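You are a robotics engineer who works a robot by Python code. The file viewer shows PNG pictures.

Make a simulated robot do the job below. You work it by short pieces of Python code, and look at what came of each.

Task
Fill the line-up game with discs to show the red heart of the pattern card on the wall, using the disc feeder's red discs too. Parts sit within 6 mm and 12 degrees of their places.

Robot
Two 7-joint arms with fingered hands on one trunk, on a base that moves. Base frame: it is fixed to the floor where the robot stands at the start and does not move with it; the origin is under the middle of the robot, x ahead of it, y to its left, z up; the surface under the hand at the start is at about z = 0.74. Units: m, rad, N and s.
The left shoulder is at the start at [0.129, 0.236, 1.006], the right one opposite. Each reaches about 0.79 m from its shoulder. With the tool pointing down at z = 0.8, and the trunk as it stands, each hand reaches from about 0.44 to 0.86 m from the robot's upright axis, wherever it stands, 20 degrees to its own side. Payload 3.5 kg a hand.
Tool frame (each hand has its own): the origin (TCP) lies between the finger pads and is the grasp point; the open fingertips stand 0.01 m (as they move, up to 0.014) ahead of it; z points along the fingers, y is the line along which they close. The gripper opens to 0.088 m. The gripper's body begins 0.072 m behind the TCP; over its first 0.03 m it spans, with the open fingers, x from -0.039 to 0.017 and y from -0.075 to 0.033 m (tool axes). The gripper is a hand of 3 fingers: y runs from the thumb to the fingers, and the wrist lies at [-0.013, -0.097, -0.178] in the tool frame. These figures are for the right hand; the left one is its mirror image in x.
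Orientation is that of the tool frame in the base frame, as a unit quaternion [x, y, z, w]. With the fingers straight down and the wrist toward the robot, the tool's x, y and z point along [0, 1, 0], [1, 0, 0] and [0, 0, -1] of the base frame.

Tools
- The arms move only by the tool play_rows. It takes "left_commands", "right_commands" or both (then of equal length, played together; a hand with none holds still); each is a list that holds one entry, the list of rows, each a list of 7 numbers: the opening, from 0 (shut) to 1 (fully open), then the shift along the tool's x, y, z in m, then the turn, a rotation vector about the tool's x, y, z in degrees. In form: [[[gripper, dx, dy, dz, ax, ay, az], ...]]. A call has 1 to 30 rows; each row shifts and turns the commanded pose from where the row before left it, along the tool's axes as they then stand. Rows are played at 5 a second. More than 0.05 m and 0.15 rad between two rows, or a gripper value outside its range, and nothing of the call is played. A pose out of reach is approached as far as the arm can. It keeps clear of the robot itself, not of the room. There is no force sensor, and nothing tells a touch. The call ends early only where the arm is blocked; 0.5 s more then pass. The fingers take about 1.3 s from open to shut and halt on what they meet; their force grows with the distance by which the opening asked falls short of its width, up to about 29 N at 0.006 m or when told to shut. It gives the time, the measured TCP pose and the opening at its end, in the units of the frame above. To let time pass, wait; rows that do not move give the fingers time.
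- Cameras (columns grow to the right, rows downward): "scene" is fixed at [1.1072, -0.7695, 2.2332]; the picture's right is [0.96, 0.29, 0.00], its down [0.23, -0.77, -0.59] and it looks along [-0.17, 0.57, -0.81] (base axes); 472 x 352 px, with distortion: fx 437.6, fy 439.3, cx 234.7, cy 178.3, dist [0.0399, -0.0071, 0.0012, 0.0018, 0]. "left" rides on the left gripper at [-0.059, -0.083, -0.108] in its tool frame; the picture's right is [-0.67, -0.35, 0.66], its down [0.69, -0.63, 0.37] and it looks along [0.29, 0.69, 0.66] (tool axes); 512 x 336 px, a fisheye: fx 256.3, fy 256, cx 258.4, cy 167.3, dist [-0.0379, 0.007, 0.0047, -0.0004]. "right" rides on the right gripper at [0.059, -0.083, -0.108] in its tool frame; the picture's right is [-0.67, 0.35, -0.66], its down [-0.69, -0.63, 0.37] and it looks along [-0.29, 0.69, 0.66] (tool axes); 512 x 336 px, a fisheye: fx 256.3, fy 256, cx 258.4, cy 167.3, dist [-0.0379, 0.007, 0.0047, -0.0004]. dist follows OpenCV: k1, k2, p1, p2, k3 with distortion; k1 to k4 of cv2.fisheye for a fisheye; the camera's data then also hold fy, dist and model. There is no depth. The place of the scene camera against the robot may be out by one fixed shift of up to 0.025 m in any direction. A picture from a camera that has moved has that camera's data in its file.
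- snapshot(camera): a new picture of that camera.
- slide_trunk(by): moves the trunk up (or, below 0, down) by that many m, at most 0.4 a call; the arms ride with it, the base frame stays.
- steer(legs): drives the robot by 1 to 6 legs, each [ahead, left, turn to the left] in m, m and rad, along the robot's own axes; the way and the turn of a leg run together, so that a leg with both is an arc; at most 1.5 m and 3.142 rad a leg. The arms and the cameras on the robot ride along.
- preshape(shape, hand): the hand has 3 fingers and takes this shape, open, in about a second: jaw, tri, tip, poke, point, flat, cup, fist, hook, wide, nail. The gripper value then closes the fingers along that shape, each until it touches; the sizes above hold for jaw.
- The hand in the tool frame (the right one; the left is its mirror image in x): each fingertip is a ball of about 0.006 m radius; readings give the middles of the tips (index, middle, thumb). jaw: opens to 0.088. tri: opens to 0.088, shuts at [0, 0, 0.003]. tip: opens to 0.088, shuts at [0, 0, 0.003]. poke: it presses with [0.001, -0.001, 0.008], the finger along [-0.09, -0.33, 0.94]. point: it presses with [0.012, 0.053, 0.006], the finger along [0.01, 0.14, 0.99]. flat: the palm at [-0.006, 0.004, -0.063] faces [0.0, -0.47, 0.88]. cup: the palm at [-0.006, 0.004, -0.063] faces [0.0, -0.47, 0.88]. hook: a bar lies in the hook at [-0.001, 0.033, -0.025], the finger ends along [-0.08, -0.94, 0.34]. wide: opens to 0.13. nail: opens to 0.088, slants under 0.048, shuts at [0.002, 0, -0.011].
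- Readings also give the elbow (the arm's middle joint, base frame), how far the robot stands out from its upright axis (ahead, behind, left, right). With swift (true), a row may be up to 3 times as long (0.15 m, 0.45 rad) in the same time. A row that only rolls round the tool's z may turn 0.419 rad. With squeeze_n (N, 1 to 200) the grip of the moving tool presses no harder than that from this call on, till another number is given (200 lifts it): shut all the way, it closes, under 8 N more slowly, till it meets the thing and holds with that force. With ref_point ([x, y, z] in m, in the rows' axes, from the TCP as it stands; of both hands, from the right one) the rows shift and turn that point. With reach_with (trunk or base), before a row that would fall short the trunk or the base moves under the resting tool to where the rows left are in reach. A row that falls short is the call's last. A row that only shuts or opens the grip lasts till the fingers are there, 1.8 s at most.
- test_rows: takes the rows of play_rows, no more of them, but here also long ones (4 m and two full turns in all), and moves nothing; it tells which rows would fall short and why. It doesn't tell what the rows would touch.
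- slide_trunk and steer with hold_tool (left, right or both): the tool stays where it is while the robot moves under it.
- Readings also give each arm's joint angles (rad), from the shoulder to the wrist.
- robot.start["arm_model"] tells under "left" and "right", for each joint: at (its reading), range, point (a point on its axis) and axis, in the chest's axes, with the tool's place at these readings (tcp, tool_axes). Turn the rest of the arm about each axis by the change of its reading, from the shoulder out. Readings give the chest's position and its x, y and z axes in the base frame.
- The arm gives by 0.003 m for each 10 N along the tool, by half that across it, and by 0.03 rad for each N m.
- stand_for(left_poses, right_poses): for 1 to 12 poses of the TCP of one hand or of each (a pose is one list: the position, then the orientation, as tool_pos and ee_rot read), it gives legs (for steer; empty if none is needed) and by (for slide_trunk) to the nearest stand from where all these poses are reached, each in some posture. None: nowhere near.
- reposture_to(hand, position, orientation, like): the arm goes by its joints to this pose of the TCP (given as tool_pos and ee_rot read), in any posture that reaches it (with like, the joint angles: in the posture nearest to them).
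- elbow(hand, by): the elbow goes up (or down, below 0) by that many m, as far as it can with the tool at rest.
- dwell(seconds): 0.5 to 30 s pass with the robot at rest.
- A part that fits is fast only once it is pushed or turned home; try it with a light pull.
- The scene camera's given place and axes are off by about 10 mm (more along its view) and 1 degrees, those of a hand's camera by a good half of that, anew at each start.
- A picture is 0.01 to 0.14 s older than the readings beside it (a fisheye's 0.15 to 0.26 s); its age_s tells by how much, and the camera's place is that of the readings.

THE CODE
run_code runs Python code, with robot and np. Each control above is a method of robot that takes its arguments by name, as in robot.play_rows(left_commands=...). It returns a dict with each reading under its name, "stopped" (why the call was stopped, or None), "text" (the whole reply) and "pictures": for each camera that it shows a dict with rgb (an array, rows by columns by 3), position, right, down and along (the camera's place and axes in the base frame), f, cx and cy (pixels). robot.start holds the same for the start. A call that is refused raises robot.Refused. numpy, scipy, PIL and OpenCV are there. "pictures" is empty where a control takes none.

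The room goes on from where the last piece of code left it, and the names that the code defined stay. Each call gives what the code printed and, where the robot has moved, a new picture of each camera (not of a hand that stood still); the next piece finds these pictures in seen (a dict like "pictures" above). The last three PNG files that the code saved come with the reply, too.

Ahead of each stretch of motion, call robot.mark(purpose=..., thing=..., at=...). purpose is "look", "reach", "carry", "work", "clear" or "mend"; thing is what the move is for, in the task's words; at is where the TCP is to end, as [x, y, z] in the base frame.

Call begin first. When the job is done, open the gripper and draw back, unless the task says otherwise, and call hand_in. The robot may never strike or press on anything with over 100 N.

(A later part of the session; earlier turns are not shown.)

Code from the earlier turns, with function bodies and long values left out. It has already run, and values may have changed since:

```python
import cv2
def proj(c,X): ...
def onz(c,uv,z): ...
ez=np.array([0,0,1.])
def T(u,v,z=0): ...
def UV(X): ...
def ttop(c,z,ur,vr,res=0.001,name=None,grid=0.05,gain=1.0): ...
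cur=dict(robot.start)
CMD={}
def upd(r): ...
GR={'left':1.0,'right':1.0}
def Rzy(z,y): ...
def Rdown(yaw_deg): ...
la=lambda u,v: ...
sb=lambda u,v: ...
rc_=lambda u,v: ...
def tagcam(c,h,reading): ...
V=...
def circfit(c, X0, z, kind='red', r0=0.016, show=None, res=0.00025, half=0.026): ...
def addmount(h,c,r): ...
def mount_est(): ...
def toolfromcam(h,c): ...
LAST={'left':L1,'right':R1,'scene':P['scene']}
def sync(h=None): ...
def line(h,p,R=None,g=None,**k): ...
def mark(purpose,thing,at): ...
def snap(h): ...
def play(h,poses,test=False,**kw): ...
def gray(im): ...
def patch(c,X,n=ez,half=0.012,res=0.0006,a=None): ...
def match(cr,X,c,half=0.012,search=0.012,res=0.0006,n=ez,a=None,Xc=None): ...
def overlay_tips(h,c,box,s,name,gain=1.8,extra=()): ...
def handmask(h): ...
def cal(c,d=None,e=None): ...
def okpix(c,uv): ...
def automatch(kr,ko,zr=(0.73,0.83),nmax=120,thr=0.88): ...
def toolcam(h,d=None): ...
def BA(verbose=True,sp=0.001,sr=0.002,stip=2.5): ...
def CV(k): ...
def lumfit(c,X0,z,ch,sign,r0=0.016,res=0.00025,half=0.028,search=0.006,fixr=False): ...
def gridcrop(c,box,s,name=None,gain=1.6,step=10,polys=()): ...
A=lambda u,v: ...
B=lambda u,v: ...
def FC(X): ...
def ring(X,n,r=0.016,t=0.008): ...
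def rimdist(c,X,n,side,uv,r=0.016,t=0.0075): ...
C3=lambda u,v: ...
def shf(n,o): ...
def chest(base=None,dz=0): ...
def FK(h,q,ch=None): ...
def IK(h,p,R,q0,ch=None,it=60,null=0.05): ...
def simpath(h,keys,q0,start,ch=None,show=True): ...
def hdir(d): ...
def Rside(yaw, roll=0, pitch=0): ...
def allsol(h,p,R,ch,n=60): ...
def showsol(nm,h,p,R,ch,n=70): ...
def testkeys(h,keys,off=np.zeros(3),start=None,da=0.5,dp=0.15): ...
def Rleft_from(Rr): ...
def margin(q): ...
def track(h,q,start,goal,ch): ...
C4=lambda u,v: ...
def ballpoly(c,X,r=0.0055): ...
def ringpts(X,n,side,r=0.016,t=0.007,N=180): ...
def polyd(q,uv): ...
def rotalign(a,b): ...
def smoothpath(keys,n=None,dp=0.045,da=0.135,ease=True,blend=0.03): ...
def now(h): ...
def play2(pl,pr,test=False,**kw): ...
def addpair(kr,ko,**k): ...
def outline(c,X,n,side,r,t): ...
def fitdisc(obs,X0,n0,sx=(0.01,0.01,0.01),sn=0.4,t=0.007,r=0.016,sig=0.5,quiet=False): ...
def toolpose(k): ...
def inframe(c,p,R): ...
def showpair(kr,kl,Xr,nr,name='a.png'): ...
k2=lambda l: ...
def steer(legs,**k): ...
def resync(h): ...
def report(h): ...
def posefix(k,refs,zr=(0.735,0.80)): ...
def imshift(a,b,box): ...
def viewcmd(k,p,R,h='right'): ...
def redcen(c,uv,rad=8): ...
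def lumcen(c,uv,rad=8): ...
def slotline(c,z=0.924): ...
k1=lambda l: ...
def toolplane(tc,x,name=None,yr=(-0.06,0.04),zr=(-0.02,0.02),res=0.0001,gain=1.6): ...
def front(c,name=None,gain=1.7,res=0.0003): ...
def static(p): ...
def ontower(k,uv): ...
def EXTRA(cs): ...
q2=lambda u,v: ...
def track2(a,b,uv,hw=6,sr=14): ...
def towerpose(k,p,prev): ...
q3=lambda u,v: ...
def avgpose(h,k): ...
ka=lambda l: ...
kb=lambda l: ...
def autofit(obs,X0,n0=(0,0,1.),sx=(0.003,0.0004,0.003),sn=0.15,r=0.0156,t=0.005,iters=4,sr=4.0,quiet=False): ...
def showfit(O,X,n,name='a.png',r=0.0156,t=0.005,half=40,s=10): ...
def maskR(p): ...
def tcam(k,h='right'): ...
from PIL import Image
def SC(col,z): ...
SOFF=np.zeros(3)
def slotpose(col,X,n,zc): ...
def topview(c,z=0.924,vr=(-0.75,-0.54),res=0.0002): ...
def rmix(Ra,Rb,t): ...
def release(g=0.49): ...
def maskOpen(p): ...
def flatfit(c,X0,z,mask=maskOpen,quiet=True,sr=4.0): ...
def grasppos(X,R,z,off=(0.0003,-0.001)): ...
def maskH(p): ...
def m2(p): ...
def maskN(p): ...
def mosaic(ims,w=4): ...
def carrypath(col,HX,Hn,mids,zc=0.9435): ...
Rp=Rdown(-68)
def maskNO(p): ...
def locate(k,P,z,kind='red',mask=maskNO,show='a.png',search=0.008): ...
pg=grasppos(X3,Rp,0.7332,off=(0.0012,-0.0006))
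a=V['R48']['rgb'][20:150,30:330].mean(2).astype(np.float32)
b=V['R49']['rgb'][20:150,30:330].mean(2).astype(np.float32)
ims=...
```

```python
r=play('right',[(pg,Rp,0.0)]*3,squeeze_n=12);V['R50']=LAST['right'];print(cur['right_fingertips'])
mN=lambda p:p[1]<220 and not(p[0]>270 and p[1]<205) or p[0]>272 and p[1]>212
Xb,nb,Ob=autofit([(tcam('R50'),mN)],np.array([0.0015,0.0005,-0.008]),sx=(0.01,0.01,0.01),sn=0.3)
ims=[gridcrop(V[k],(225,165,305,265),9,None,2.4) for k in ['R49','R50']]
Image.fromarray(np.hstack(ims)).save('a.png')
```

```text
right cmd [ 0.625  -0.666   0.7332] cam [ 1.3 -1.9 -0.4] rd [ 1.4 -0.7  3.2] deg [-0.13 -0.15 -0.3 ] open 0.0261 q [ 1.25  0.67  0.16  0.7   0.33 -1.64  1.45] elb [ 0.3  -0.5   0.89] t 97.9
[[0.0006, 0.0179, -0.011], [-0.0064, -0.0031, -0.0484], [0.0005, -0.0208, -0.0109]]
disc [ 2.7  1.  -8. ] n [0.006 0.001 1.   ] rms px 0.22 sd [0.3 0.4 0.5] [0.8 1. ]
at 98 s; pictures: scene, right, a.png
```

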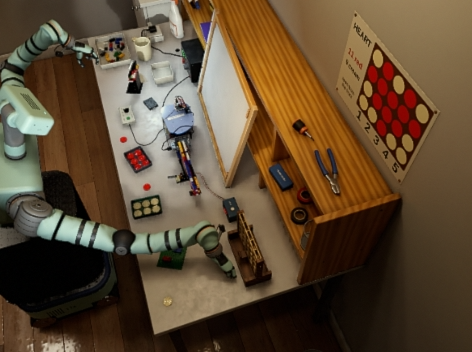

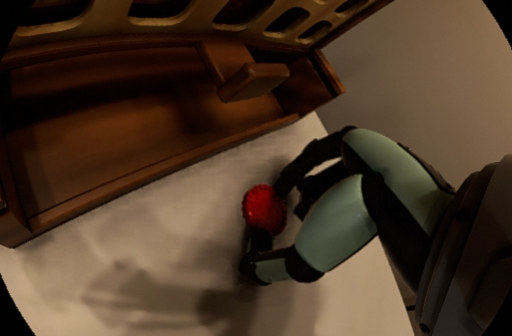

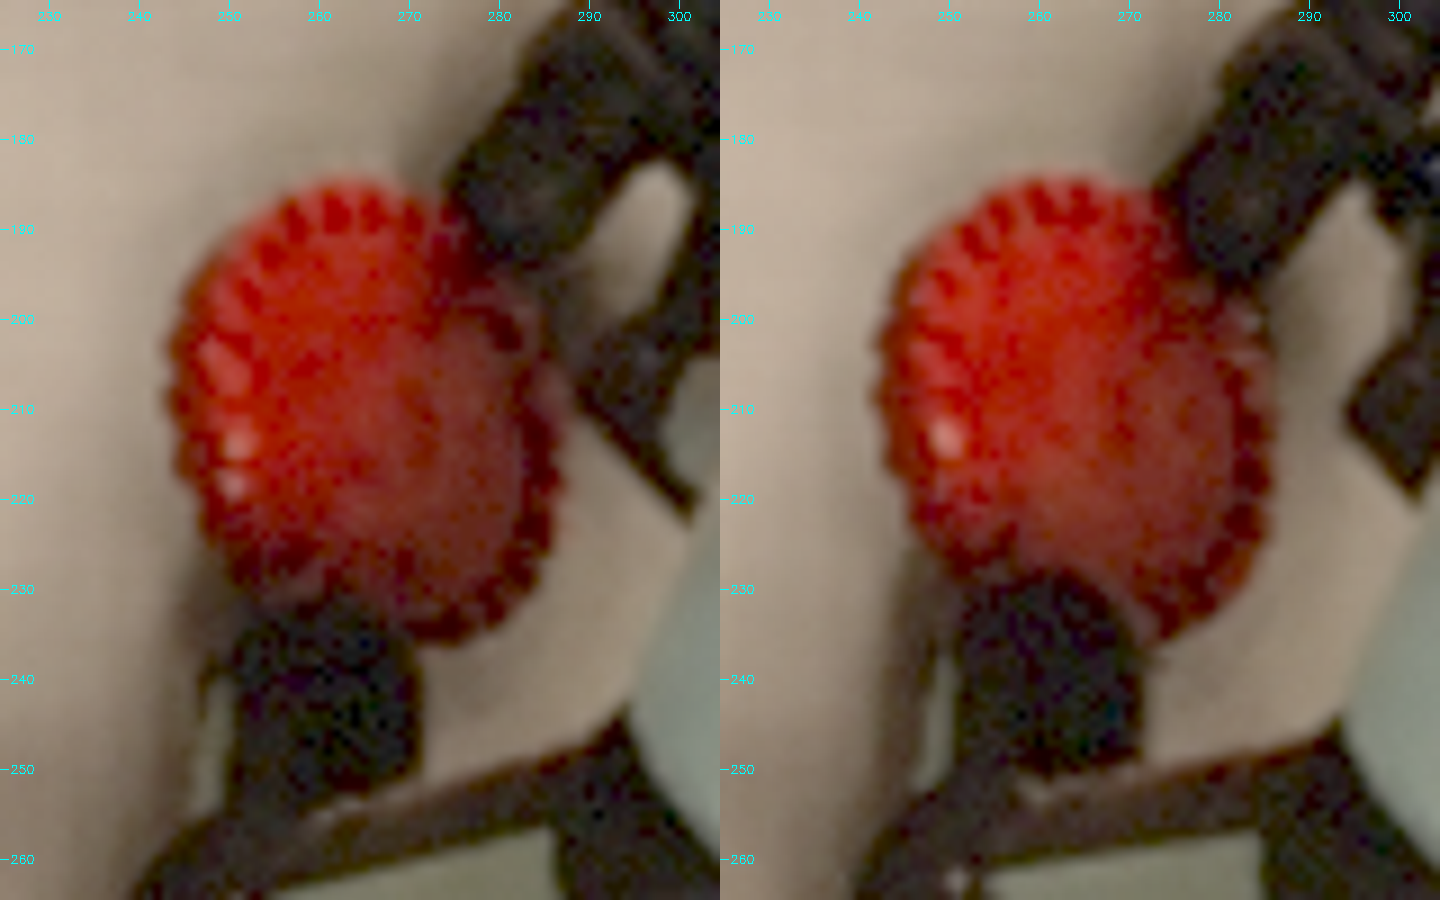

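```python
mark('mend','dropped red disc: test the grip just above the table',pg+0.012*ez)
r=play('right',[(pg+d*ez,Rp,0.0) for d in (0.004,0.012,0.012,0.012)]);V['R51']=LAST['right'];print(cur['right_fingertips'])
r=robot.dwell(seconds=1.0);upd(r);V['R52']=snap('right');print(cur['right_fingertips'],cur['right_opening'])
for k in ['R50','R51','R52']:
    Xb,nb,Ob=autofit([(tcam(k),mN)],np.array([0.0015,0.0005,-0.007]),sx=(0.01,0.01,0.01),sn=0.3)
ims=[gridcrop(V[k],(230,170,300,260),7,None,2.4) for k in ['R50','R51','R52']]
Image.fromarray(np.hstack(ims)).save('a.png')
```

```text
right cmd [ 0.625  -0.666   0.7452] cam [ 0.9 -0.5 -1.2] rd [ 0.7 -0.4 -0.4] deg [-0.14 -0.08 -0.32] open 0.026 q [ 1.26  0.67  0.17  0.72  0.34 -1.67  1.45] elb [ 0.3  -0.5   0.89] t 99.6
[[0.0018, 0.0192, -0.0102], [-0.0068, -0.0016, -0.0479], [0.0005, -0.0208, -0.0109]]
[[0.0018, 0.0192, -0.0102], [-0.0068, -0.0016, -0.0479], [0.0005, -0.0208, -0.0109]] 0.026
disc [ 2.8  0.9 -8.1] n [ 0.008 -0.009  1.   ] rms px 0.22 sd [0.3 0.4 0.5] [0.8 1. ]
disc [ 2.4  1.6 -6.8] n [0.016 0.019 1.   ] rms px 0.21 sd [0.3 0.4 0.5] [0.8 1. ]
disc [ 2.4  1.6 -6.8] n [0.018 0.02  1.   ] rms px 0.21 sd [0.3 0.4 0.5] [0.8 1. ]
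at 101 s; pictures: scene, right, a.png
```

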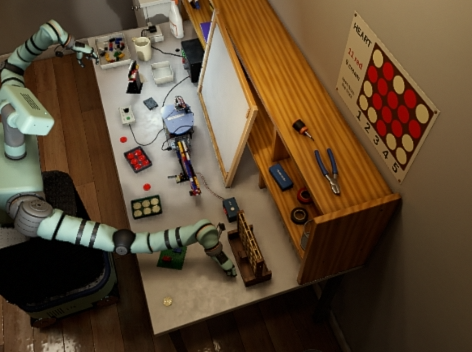

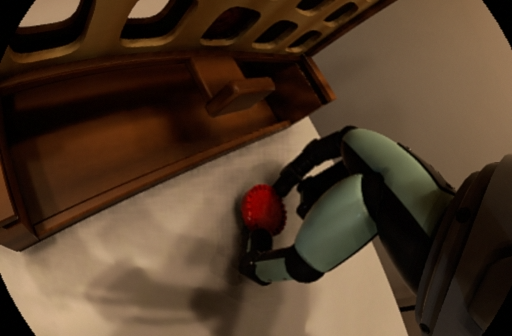

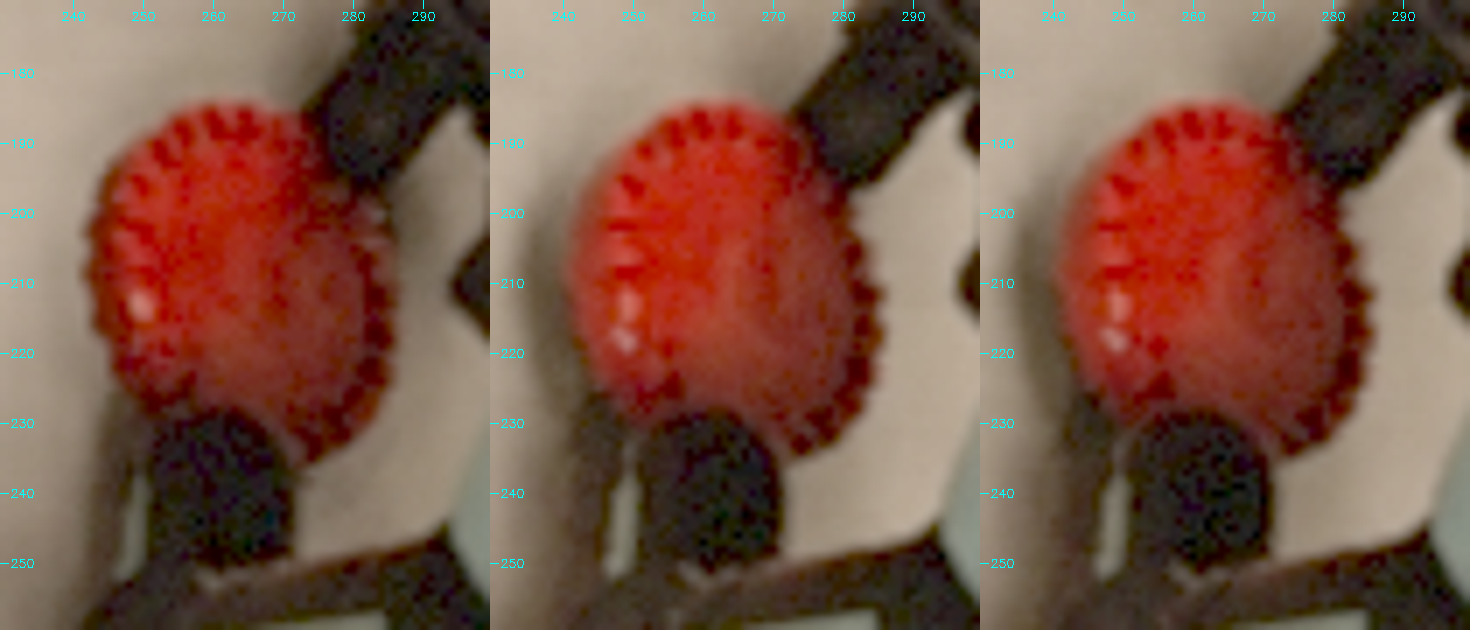

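```python
SOFF[0]=-0.0004
HX,Hn=np.array([0.0025,0.0011,-0.0074]),np.array([0.0,0.01,1.0])
ps,p1,R1=carrypath(3,HX,Hn,[(T(0.622,-0.662,0.82),0.12),(T(0.64,-0.65,0.94),0.65)])
print(len(ps),play('right',ps,test=True))
mark('carry','loose red disc to column 3',p1)
r=play('right',ps);V['R53']=LAST['right'];print(cur['right_fingertips'])
ims=[gridcrop(V[k],(220,170,320,280),7,None,1.9) for k in ['R52','R53']]
Image.fromarray(np.hstack(ims)).save('b.png')
Image.fromarray(np.vstack([topview(viewcmd('R53',*CMD['right'])),topview(cal(V['R53']))])).save('a.png')
```

```text
17 every row is in reach
right fingertips at the last pose, as now bent (base frame): [[0.968, -0.122, 0.944], [0.924, -0.127, 0.935], [0.943, -0.09, 0.943]]
right cmd [ 0.7249 -0.6432  0.941 ] cam [ 1.  -1.4 -2.2] rd [ 0.   0.6 -0. ] deg [-0.23  0.09 -0.1 ] open 0.0 q [ 1.13  0.49  0.41  1.12 -0.46 -0.66  2.4 ] elb [ 0.28 -0.47  0.83] t 105.1
[[0.0036, 0.0021, -0.0107], [-0.0076, -0.0028, -0.0464], [-0.0003, -0.0047, -0.0119]]
at 105 s; pictures: scene, right, b.png, a.png
```

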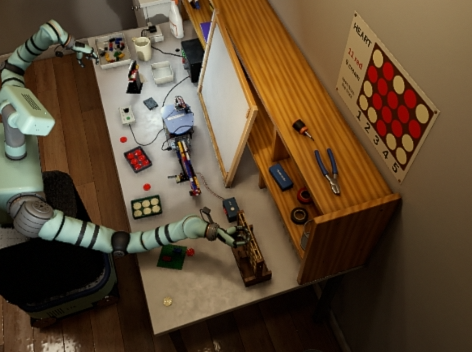

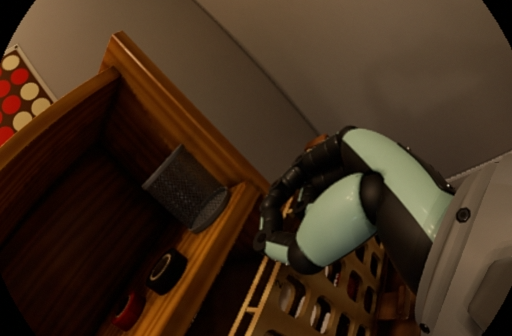

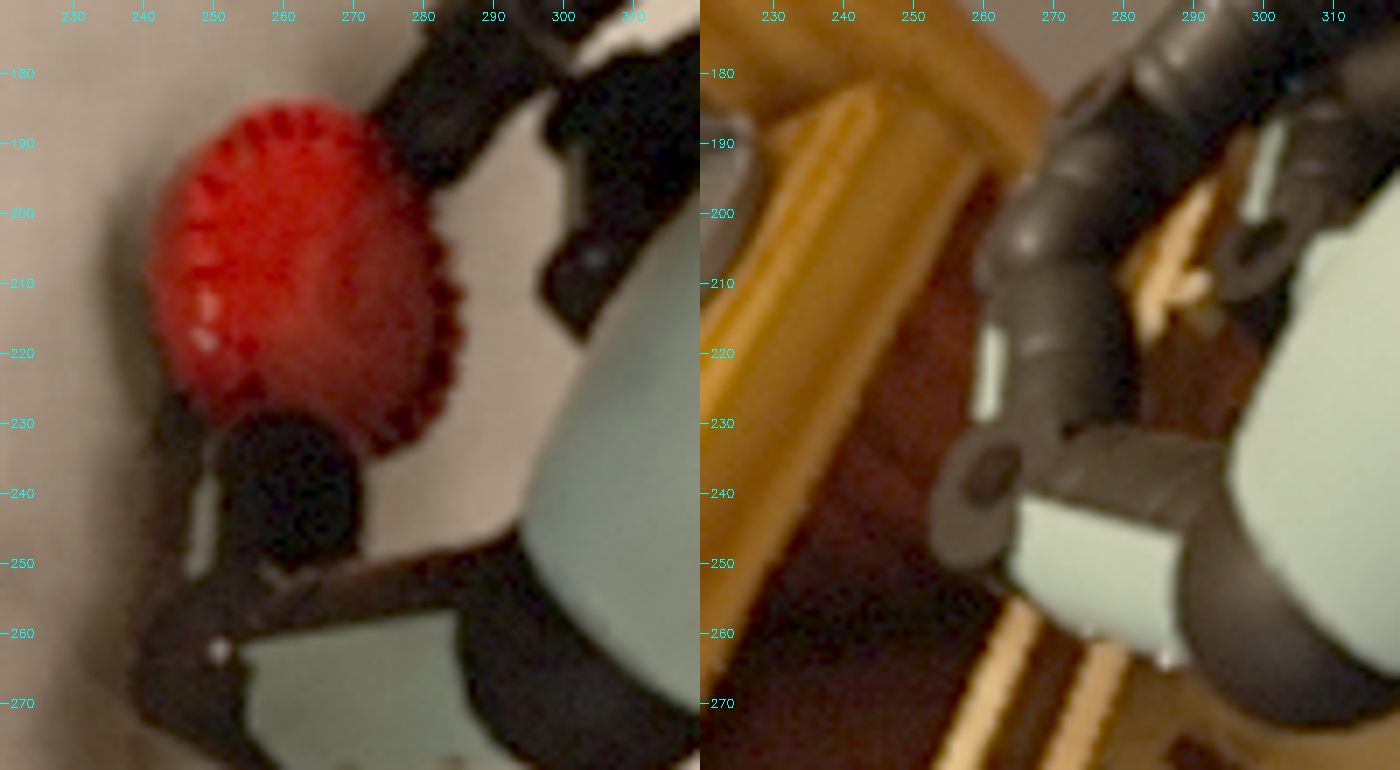

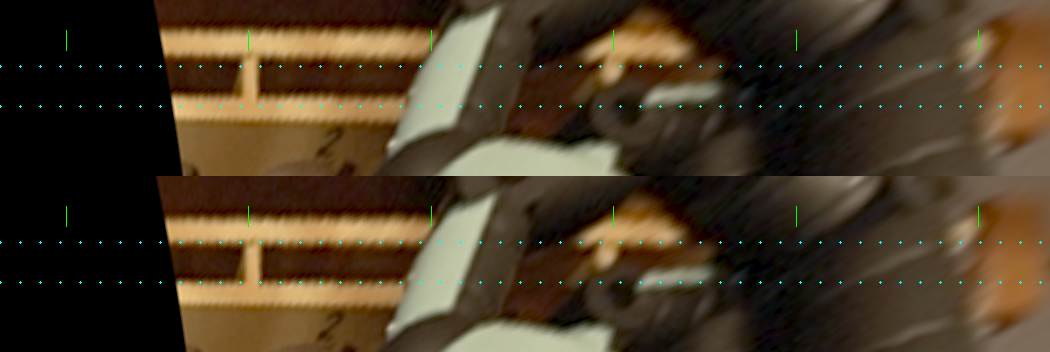

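```python
s=dict(seen['scene']);s['hand']='scene';V['S53']=s;cs=cal(s)
uv=redcen(cs,(190,252),6);print(uv,np.round(UV(onz(cs,uv,0.744)),4))
ims=[ttop(cal(V[k]),0.746,(0.33,0.72),(-0.75,-0.38),0.0007,None,0.05,1.5) for k in ['S27','S53','R0']]
Image.fromarray(np.hstack(ims)).save('a.png')
ims=[]
for k in ['R0','R34','R41','R37','L0','L7','L24','R11','R47']:
    c=CV(k);P=T(0.45,-0.54,0.745);uv=proj(c,P)[0];d=np.linalg.norm(c['position']-P)
    print(k,np.round(uv),round(d,2))
    if -20<uv[0]<530 and 0<uv[1]<370:
        h=int(256*0.085/d);im=gridcrop(c,(int(uv[0])-h,int(uv[1])-h,int(uv[0])+h,int(uv[1])+h),380/(2*h),None,2.0,step=0)
        im=cv2.resize(im,(380,380));cv2.putText(im,k,(5,20),0,0.7,(0,255,255),2);ims.append(im)
Image.fromarray(mosaic(ims)).save('b.png')
```

```text
[190.06089156 251.67268603] [[ 0.5201 -0.5464  0.744 ]]
R0 [203. 200.] 0.61
R34 [ 86. 407.] 0.17
R41 [ 80. 429.] 0.15
R37 [ 78. 413.] 0.17
L0 [427.  11.] 0.65
L7 [388.  94.] 0.77
L24 [350. 146.] 0.66
R11 [546. 357.] 0.32
R47 [265. 483.] 0.24
at 105 s; pictures: a.png, b.png
```

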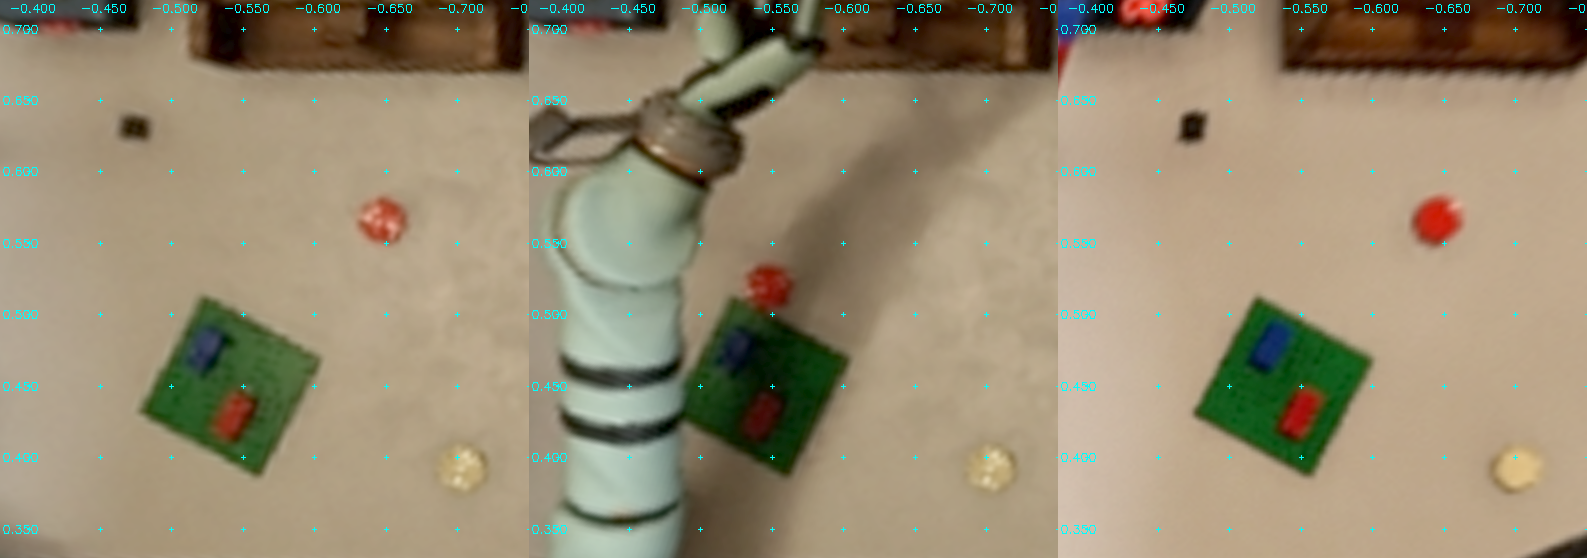

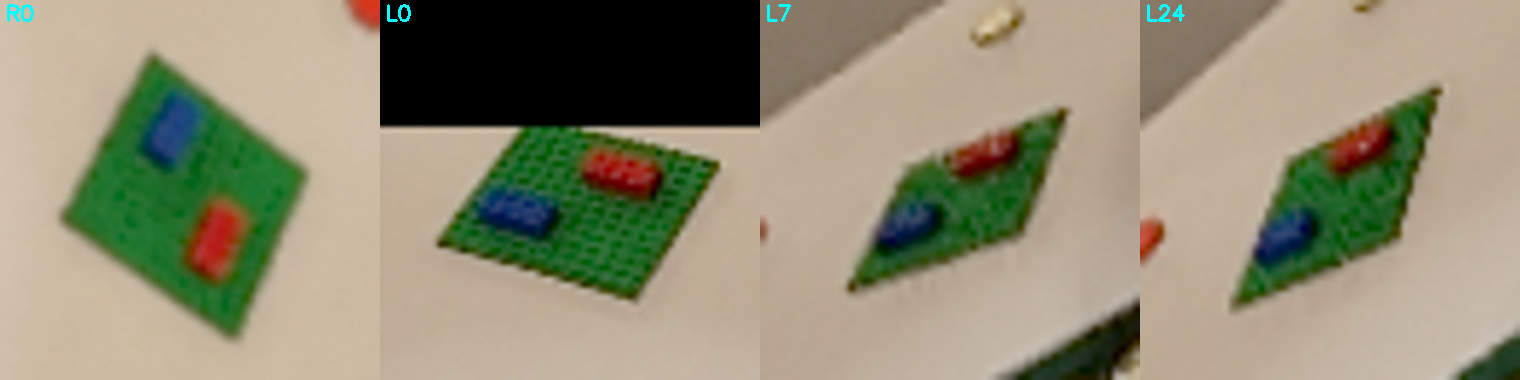

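```python
PB=T(0.520,-0.550,0);Rp=Rdown(-80);GO=0.45
p0,R0,_=now('right')
keys=[(p0,R0,1.0),(p0+T(-0.06,0.01,0.008),rmix(R0,Rp,0.1),0.8),(T(0.56,-0.58,0.88),rmix(R0,Rp,0.65),GO),(PB+0.81*ez,Rp,GO),(PB+0.782*ez,Rp,GO)]
pr=smoothpath(keys,blend=0.03);pr+=[pr[-1]]
print(len(pr),play('right',pr,test=True))
simpath('right',[('k',p,R) for p,R,g in pr[2::3]]+[('dn',PB+0.748*ez,Rp),('brick',T(0.477,-0.527,0.76),Rp)],cur['right_joint angles'],CMD['right'])
Rp2=Rdown(40)
simpath('right',[('a',p0+T(-0.06,0.01,0.008),rmix(R0,Rp2,0.1)),('b',T(0.56,-0.58,0.88),rmix(R0,Rp2,0.65)),('dn',PB+0.748*ez,Rp2),('brick',T(0.477,-0.527,0.76),Rp2)],cur['right_joint angles'],CMD['right'])
```

```text
15 every row is in reach
right fingertips at the last pose, as now bent (base frame): [[0.747, -0.143, 0.793], [0.738, -0.147, 0.828], [0.74, -0.14, 0.794]]
k        [ 0.99  0.43  0.47  1.59  0.03 -1.24  2.02] worst 0.0000 elbow [ 0.25 -0.47  0.8 ] reach 0.452
k        [ 1.03  0.35  0.52  1.74  0.18 -1.75  1.85] worst 0.0000 elbow [ 0.26 -0.45  0.8 ] reach 0.423
k        [ 1.11  0.24  0.56  1.77  0.18 -2.16  1.72] worst 0.0000 elbow [ 0.28 -0.41  0.8 ] reach 0.416
k        [ 1.16  0.15  0.57  1.66  0.07 -2.37  1.62] worst 0.0000 elbow [ 0.28 -0.38  0.81] reach 0.439
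k        [ 1.11  0.12  0.56  1.59  0.01 -2.35  1.61] worst 0.0000 elbow [ 0.27 -0.38  0.79] reach 0.452
dn       [ 1.04  0.11  0.55  1.57 -0.01 -2.26  1.61] worst 0.0000 elbow [ 0.26 -0.38  0.78] reach 0.457
brick    [ 0.99 -0.02  0.55  1.8  -0.05 -2.36  1.56] worst 0.0000 elbow [ 0.24 -0.35  0.76] reach 0.410
a        [ 0.87  0.6   0.36  1.48  0.04 -0.75  2.02] worst 0.0000 elbow [ 0.23 -0.52  0.8 ] reach 0.472
b        [ 1.52  1.79 -1.52  1.57  0.07  0.31  1.97] worst 0.0000 elbow [ 0.13 -0.66  1.07] reach 0.456
dn       [ 1.71  1.55 -1.82  1.45 -0.87  0.67  2.04] worst 0.0000 elbow [ 0.2  -0.64  1.05] reach 0.477
brick    [ 1.79  1.69 -1.88  1.72 -1.03  0.58  2.26] worst 0.0000 elbow [ 0.16 -0.65  1.07] reach 0.427
at 105 s; pictures: scene
```

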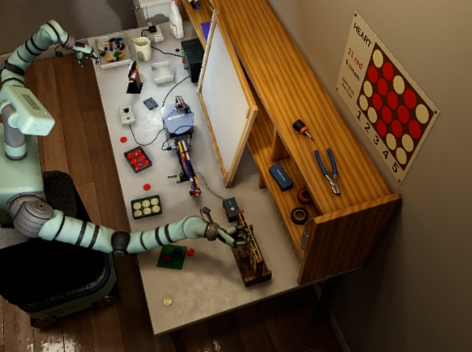

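```python
mark('mend','dropped red disc',PB+0.782*ez)
r=robot.preshape(shape='tip',hand='right');upd(r);GR['right']=1.0
r=play('right',pr);V['R54']=LAST['right'];print(cur['right_fingertips'])
X3=locate('R54',PB,0.743,mask=maskOpen)
Image.fromarray(ttop(viewcmd('R54',*CMD['right']),0.752,(0.40,0.56),(-0.62,-0.47),0.0002,None,0.01,1.8)).save('b.png')
```

```text
right cmd [ 0.52  -0.55   0.782] cam [ 2.4  0.4 -1.4] rd [ 1.5 -0.1  0.6] deg [-0.08 -0.29 -0.15] open 0.0389 q [ 1.06  0.19  0.48  1.6   0.19 -2.46  1.75] elb [ 0.26 -0.4   0.79] t 110.0
[[0.0, 0.0243, 0.0028], [-0.0066, -0.0031, -0.0393], [0.0001, -0.0255, 0.0023]]
disc [ 741.  -146.8  743. ] n [ 0. -0.  1.] rms px 0.30 sd [0.1 0.1 0. ] [0.1 0.1]
cmd [ 0.517  -0.5507  0.743 ] cam [ 0.5199 -0.5495  0.743 ]
at 110 s; pictures: scene, right, a.png, b.png
```

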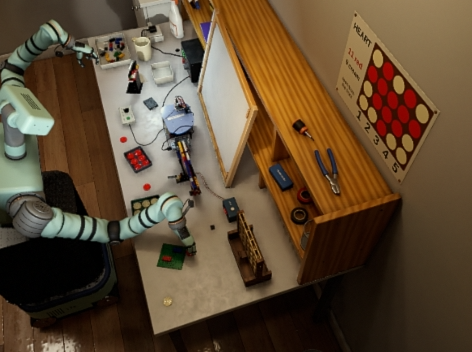

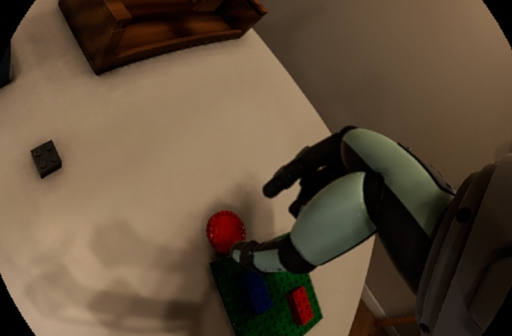

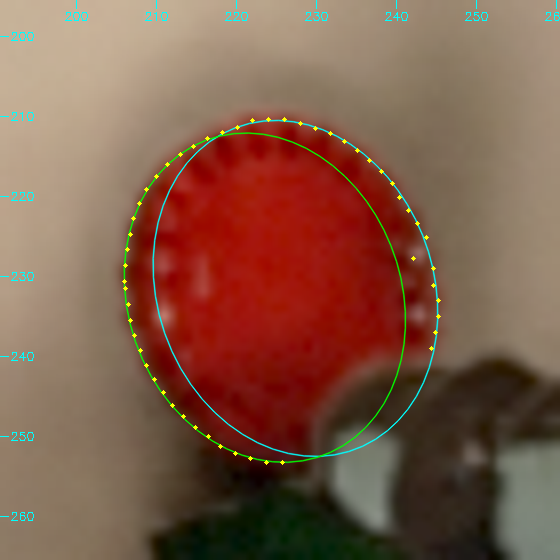

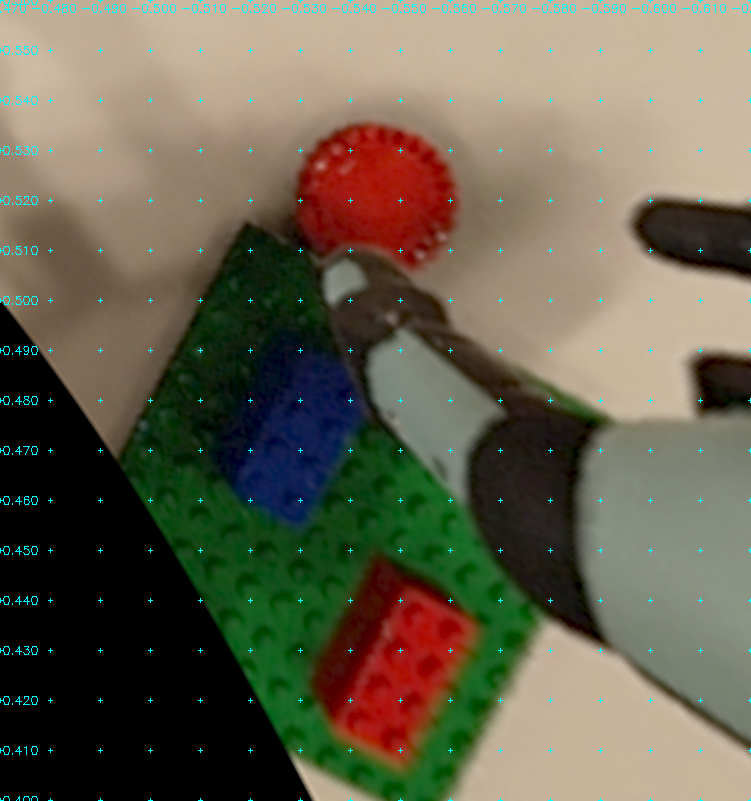

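```python
Rp0=Rp;Rp=Rdown(-92)
pg=grasppos(X3,Rp,0.7502,off=(0.0005,-0.0003))
ps=[(pg+0.018*ez,rmix(Rp0,Rp,0.5),GO),(pg+0.006*ez,Rp,GO),(pg,Rp,GO),(pg,Rp,GO)]
print(play('right',ps,test=True))
mark('mend','dropped red disc',pg)
r=play('right',ps);V['R55']=LAST['right'];print(cur['right_fingertips'])
mO=lambda p:p[1]<236 and not(p[0]>260 and p[1]<202)
Xb,nb,Ob=autofit([(tcam('R55'),mO)],np.array([0.0005,-0.0003,0.007]),sx=(0.01,0.01,0.01),sn=0.3)
gridcrop(V['R55'],(200,160,320,300),6,'a.png',2.2)
```

```text
every row is in reach
right fingertips at the last pose, as now bent (base frame): [[0.756, -0.167, 0.748], [0.734, -0.148, 0.79], [0.727, -0.125, 0.749]]
right cmd [ 0.5165 -0.551   0.7502] cam [ 2.4 -1.5 -0.7] rd [ 1.  -1.   0.8] deg [-0.19 -0.1   0.04] open 0.0389 q [ 1.07  0.16  0.5   1.49  0.1  -2.46  1.96] elb [ 0.26 -0.39  0.79] t 111.0
[[0.0, 0.0243, 0.0028], [-0.0066, -0.0031, -0.0393], [0.0001, -0.0255, 0.0023]]
disc [ 1.1 -3.1  5.9] n [ 0.052 -0.016  0.999] rms px 0.25 sd [0.8 1.5 1.9] [1.4 1.2]
at 111 s; pictures: scene, right, a.png
```

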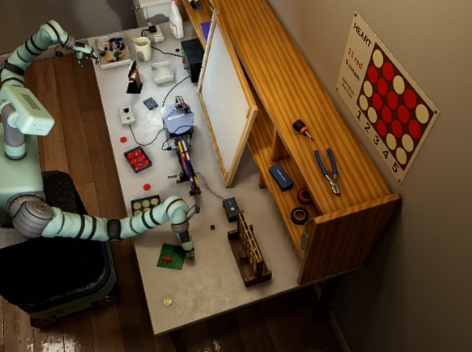

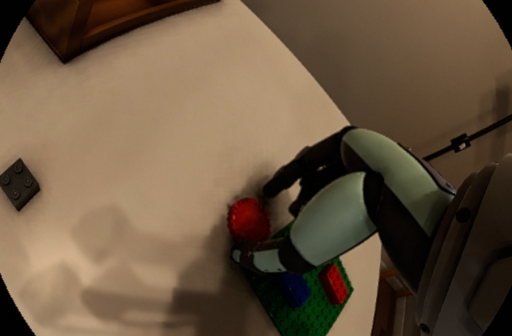

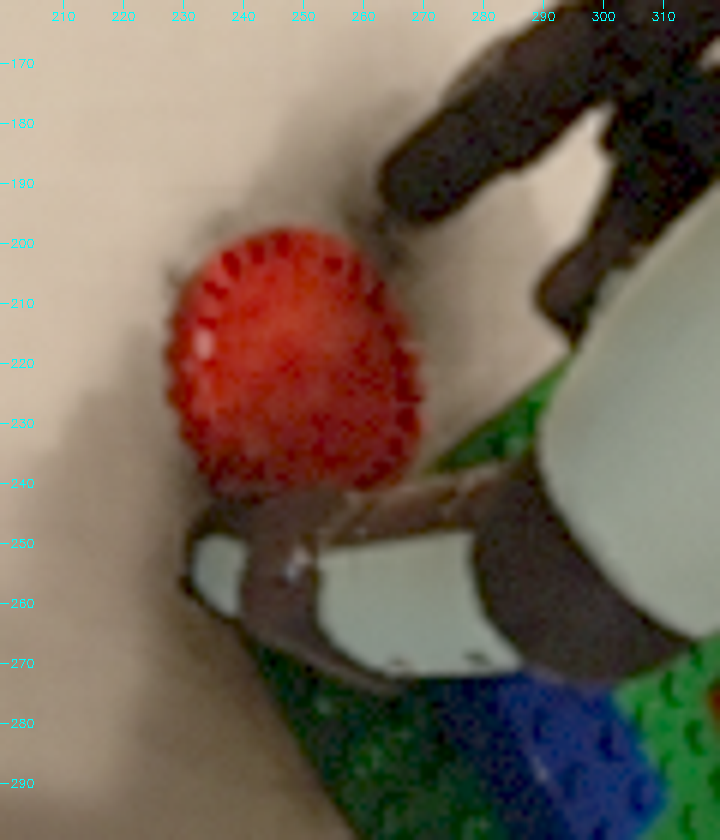

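```python
pg2=pg-0.001*ez+Rp.apply([0,-0.001,0])
mark('mend','lift the red disc onto the blue brick',pg2+0.023*ez)
ps=[(pg2,Rp,GO),(pg2,Rp,0.0),(pg2,Rp,0.0)]+[(pg2+d*ez,Rp,0.0) for d in (0.003,0.006,0.010,0.016,0.023,0.023,0.023)]
r=play('right',ps,squeeze_n=8);V['R56']=LAST['right'];print(cur['right_fingertips'])
mK=lambda p:not(p[0]>236 and p[1]>224) and not(p[0]>254 and p[1]<211)
Xb,nb,Ob=autofit([(tcam('R56'),mK)],np.array([0.001,0.0,0.009]),sx=(0.01,0.01,0.01),sn=0.3)
Image.fromarray(np.hstack([showfit(Ob,Xb,nb,None,s=8),gridcrop(V['R56'],(205,178,285,258),8,None,2.2)])).save('a.png')
```

```text
right cmd [ 0.5166 -0.55    0.7722] cam [ 1.6  1.1 -0.4] rd [1.6 0.2 1.8] deg [-0.17 -0.14  0.09] open 0.0208 q [ 1.11  0.15  0.53  1.51  0.08 -2.5   1.93] elb [ 0.27 -0.38  0.8 ] t 113.7
[[-0.0006, 0.0145, 0.0026], [-0.0071, -0.0029, -0.0469], [-0.0001, -0.0152, 0.0018]]
disc [ 1.7  2.3 13.5] n [0.072 0.013 0.997] rms px 0.26 sd [0.6 1.2 1.6] [1.4 1.2]
at 114 s; pictures: scene, right, a.png
```

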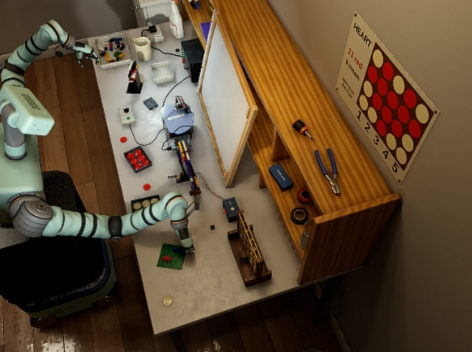

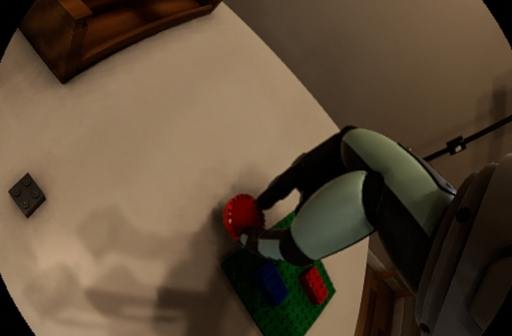

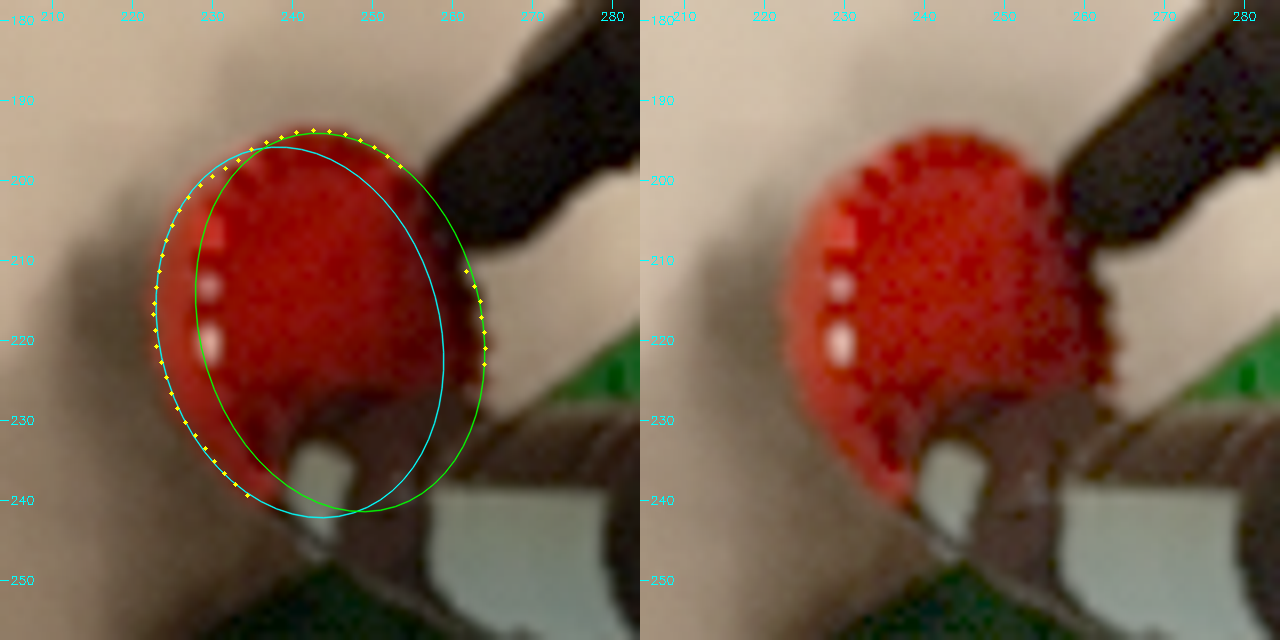

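```python
P54=(PB+0.782*ez,Rp0);P55=(pg,Rp);P56=CMD['right']
rows=[]
for z in (0.7505,0.7535):
    rows.append(np.hstack([ttop(viewcmd(k,*P),z,(0.40,0.50),(-0.58,-0.50),0.00022,None,0.01,2.2) for k,P in (('R54',P54),('R55',P55),('R56',P56))]+[ttop(cal(V['R0']),z,(0.40,0.50),(-0.58,-0.50),0.00022,None,0.01,1.5)]))
Image.fromarray(np.vstack(rows)).save('a.png')
```

```text
at 114 s; pictures: a.png
```

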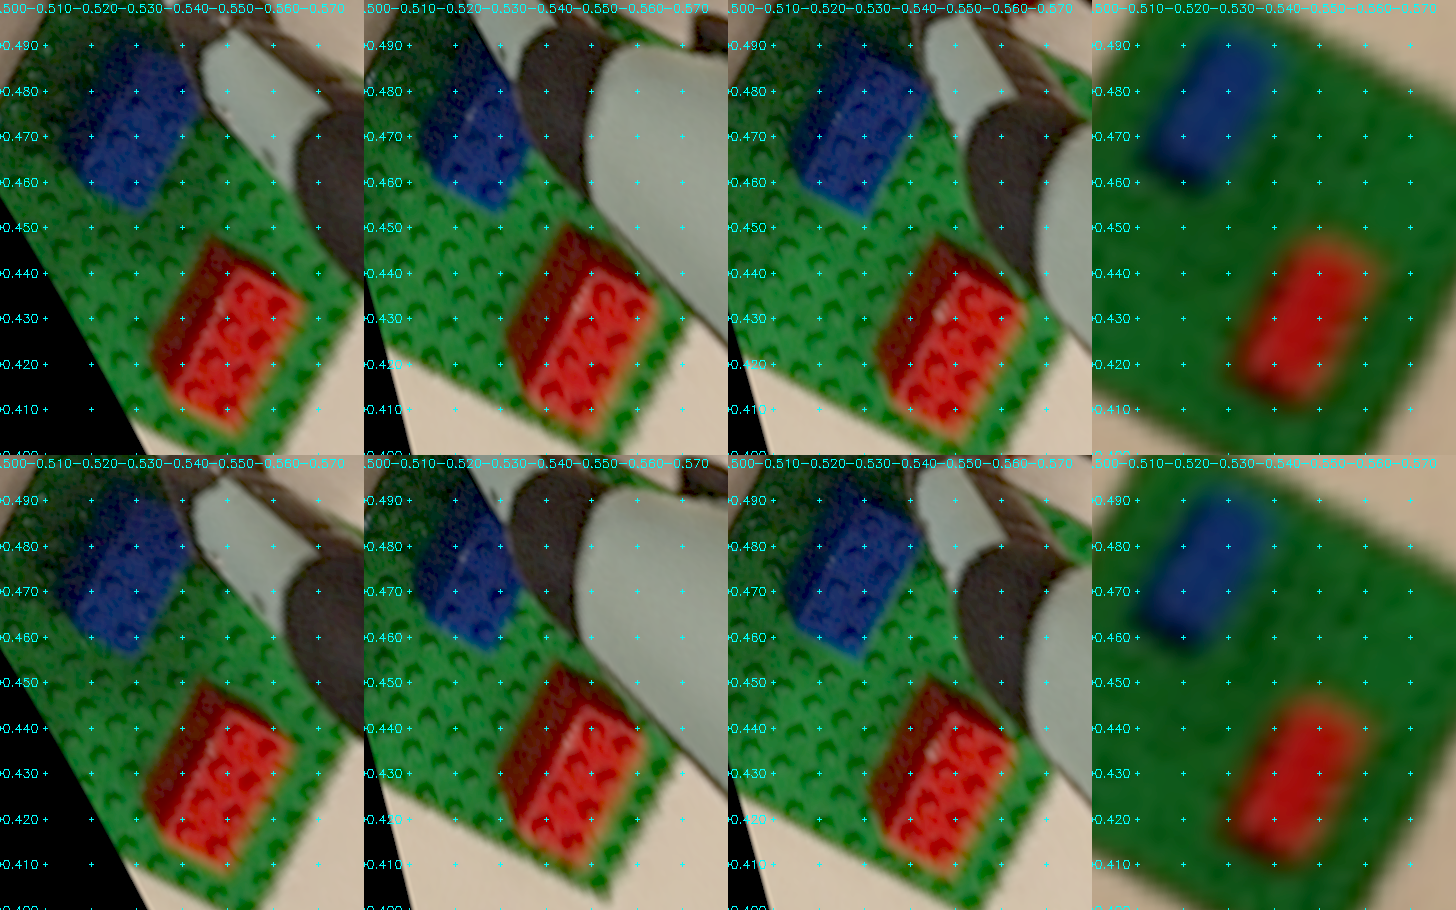

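```python
BR=T(0.4738,-0.528,0);Rq=Rdown(-82)
pb=grasppos(BR,Rq,0.7675,off=(0.0015,0.0005))
p0=CMD['right'][0]
ps=[(p0+(pb-p0)*t*np.array([1,1,0])+dz*ez,rmix(Rp,Rq,t),0.0) for t,dz in ((0.15,0.001),(0.45,0.002),(0.78,0.002),(0.97,0.0))]+[(pb+0.001*ez,Rq,0.0),(pb,Rq,0.0),(pb,Rq,0.0)]
print(play('right',ps,test=True))
mark('mend','set the red disc on the blue brick for a deeper grip',pb)
r=play('right',ps);V['R57']=LAST['right'];print(cur['right_fingertips'])
Xb,nb,Ob=autofit([(tcam('R57'),mK)],np.array([0.001,0.0,0.011]),sx=(0.01,0.01,0.01),sn=0.3)
gridcrop(V['R57'],(200,160,320,300),6,'a.png',2.2)
```

```text
every row is in reach
right fingertips at the last pose, as now bent (base frame): [[0.702, -0.163, 0.765], [0.686, -0.157, 0.814], [0.682, -0.142, 0.766]]
right cmd [ 0.4722 -0.5277  0.7675] cam [ 1.9 -1.1  1.1] rd [ 2.6 -0.3  1.5] deg [0.05 0.15 0.03] open 0.0217 q [ 0.96  0.07  0.47  1.81  0.18 -2.58  1.79] elb [ 0.24 -0.37  0.76] t 115.6
[[-0.0002, 0.0139, 0.0018], [-0.0074, -0.0023, -0.0471], [-0.0001, -0.0152, 0.0018]]
disc [ 4.   0.1 10.5] n [0.111 0.059 0.992] rms px 0.25 sd [0.5 0.9 1.3] [1.2 1.5]
at 116 s; pictures: scene, right, a.png
```

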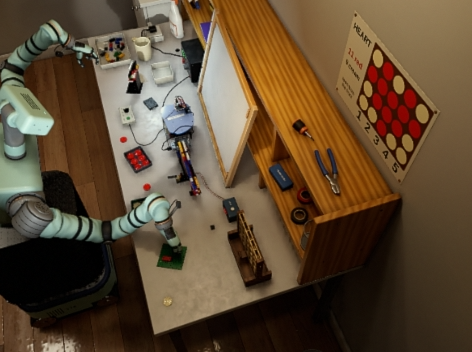

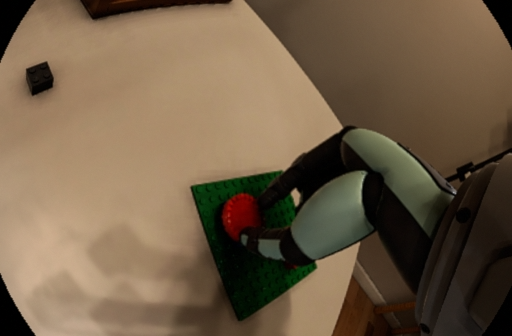

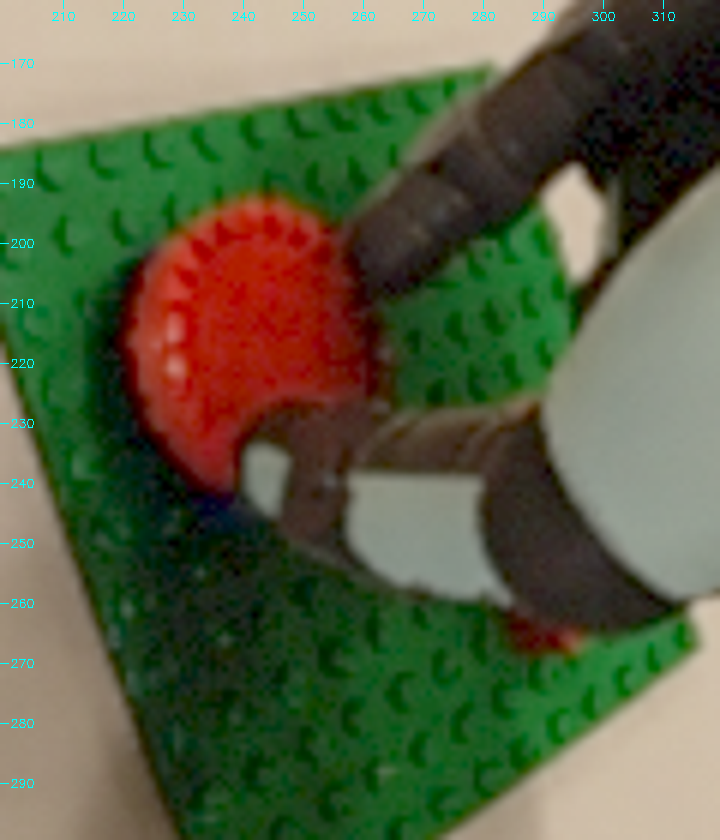

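```python
pb2=pb+Rq.apply([0.0028,0.0003,0]);pb2[2]=0.7585
mark('mend','grip the red disc at mid-rim on the brick',pb2)
ps=[(pb,Rq,GO),((pb+pb2)/2,Rq,GO),(pb2,Rq,GO),(pb2,Rq,GO),(pb2,Rq,GO)]
r=play('right',ps);V['R58']=LAST['right'];print(cur['right_fingertips'])
Xb,nb,Ob=autofit([(tcam('R58'),mO)],np.array([0.001,0.0,0.004]),sx=(0.01,0.01,0.01),sn=0.3)
Xc,nc,Oc=autofit([(tcam('R58'),mO)],Xb,sx=(0.01,0.01,0.01),sn=0.01)
Image.fromarray(np.hstack([showfit(Oc,Xc,nc,None,s=8),gridcrop(V['R58'],(205,178,285,258),8,None,2.2)])).save('a.png')
```

```text
right cmd [ 0.4751 -0.5276  0.7585] cam [ 1.9 -1.2 -1.2] rd [1.  0.4 1. ] deg [0.06 0.12 0.  ] open 0.0394 q [ 0.95  0.08  0.46  1.79  0.18 -2.55  1.8 ] elb [ 0.23 -0.37  0.76] t 117.3
[[-0.0004, 0.0262, 0.003], [-0.008, -0.0031, -0.0389], [-0.0001, -0.0269, 0.0026]]
disc [ 1.4 -4.  -1.3] n [0.02  0.014 1.   ] rms px 0.18 sd [0.8 1.3 1.6] [1.4 1.2]
disc [ 1.4 -3.9 -1.2] n [0.004 0.002 1.   ] rms px 0.20 sd [0.3 0.6 0.7] [0.5 0.5]
at 117 s; pictures: scene, right, a.png
```

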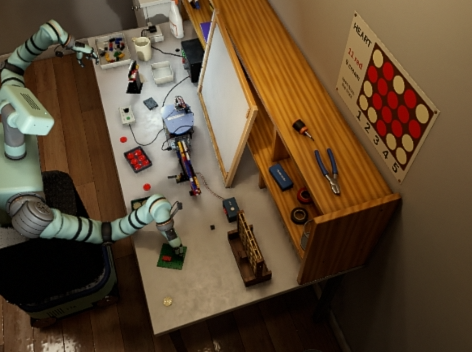

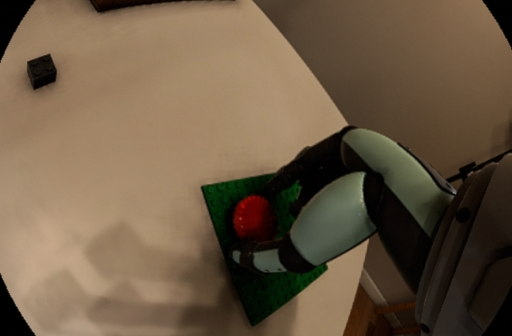

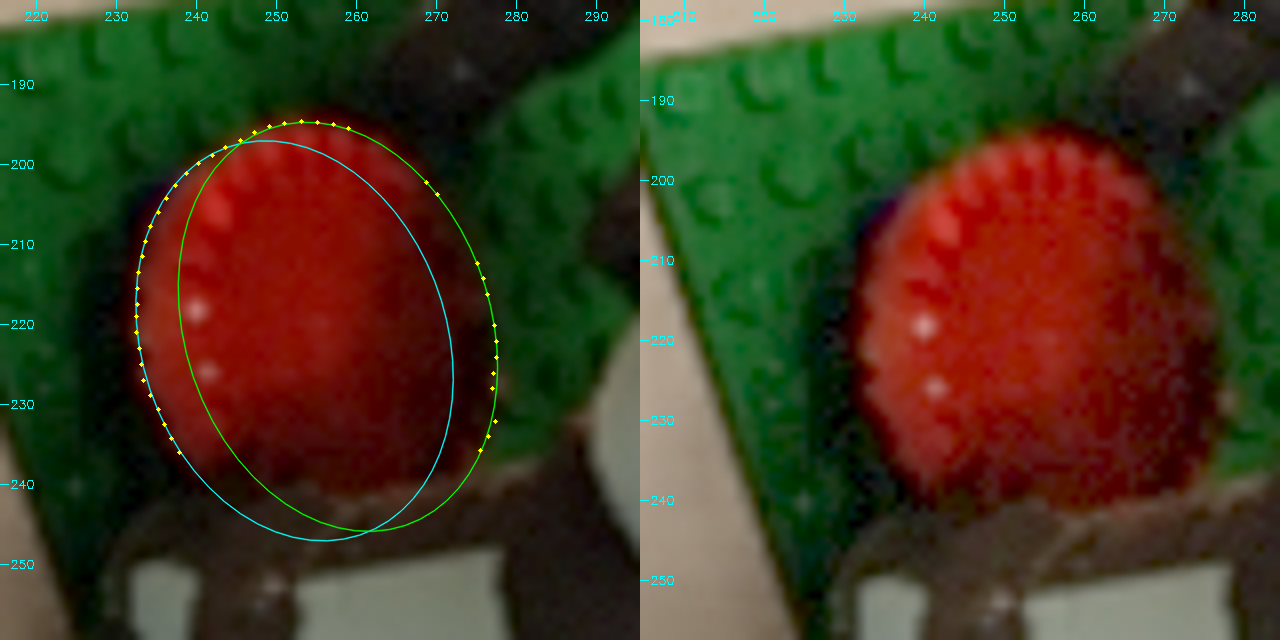

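```python
pb3=pb2+Rq.apply([-0.0008,-0.0003,0.001])
r=play('right',[(pb3,Rq,GO),(pb3,Rq,0.0),(pb3,Rq,0.0),(pb3,Rq,0.0)],squeeze_n=10);V['R59']=LAST['right'];print(cur['right_fingertips'])
ft=np.array(cur['right_fingertips']);yy=(ft[0,1]+ft[2,1])/2+0.00075
Xb,nb,Ob=autofit([(tcam('R59'),maskH)],np.array([0.0,yy,0.002]),sx=(0.01,0.0002,0.01))
Image.fromarray(np.hstack([showfit(Ob,Xb,nb,None,s=8),gridcrop(V['R59'],(215,178,295,258),8,None,2.2)])).save('a.png')
```

```text
right cmd [ 0.4742 -0.5274  0.7575] cam [ 0.7 -0.2 -0.3] rd [1.3 0.9 2. ] deg [ 0.12  0.1  -0.05] open 0.019 q [ 0.94  0.07  0.46  1.8   0.18 -2.55  1.79] elb [ 0.23 -0.37  0.76] t 119.2
[[0.0011, 0.0118, 0.0018], [-0.0074, -0.0027, -0.0471], [0.0002, -0.0127, 0.0022]]
disc [-0.5  0.3  7.8] n [-0.144 -0.069  0.987] rms px 0.68 sd [0.2 0.2 0.7] [3.6 4.3]
at 119 s; pictures: scene, right, a.png
```

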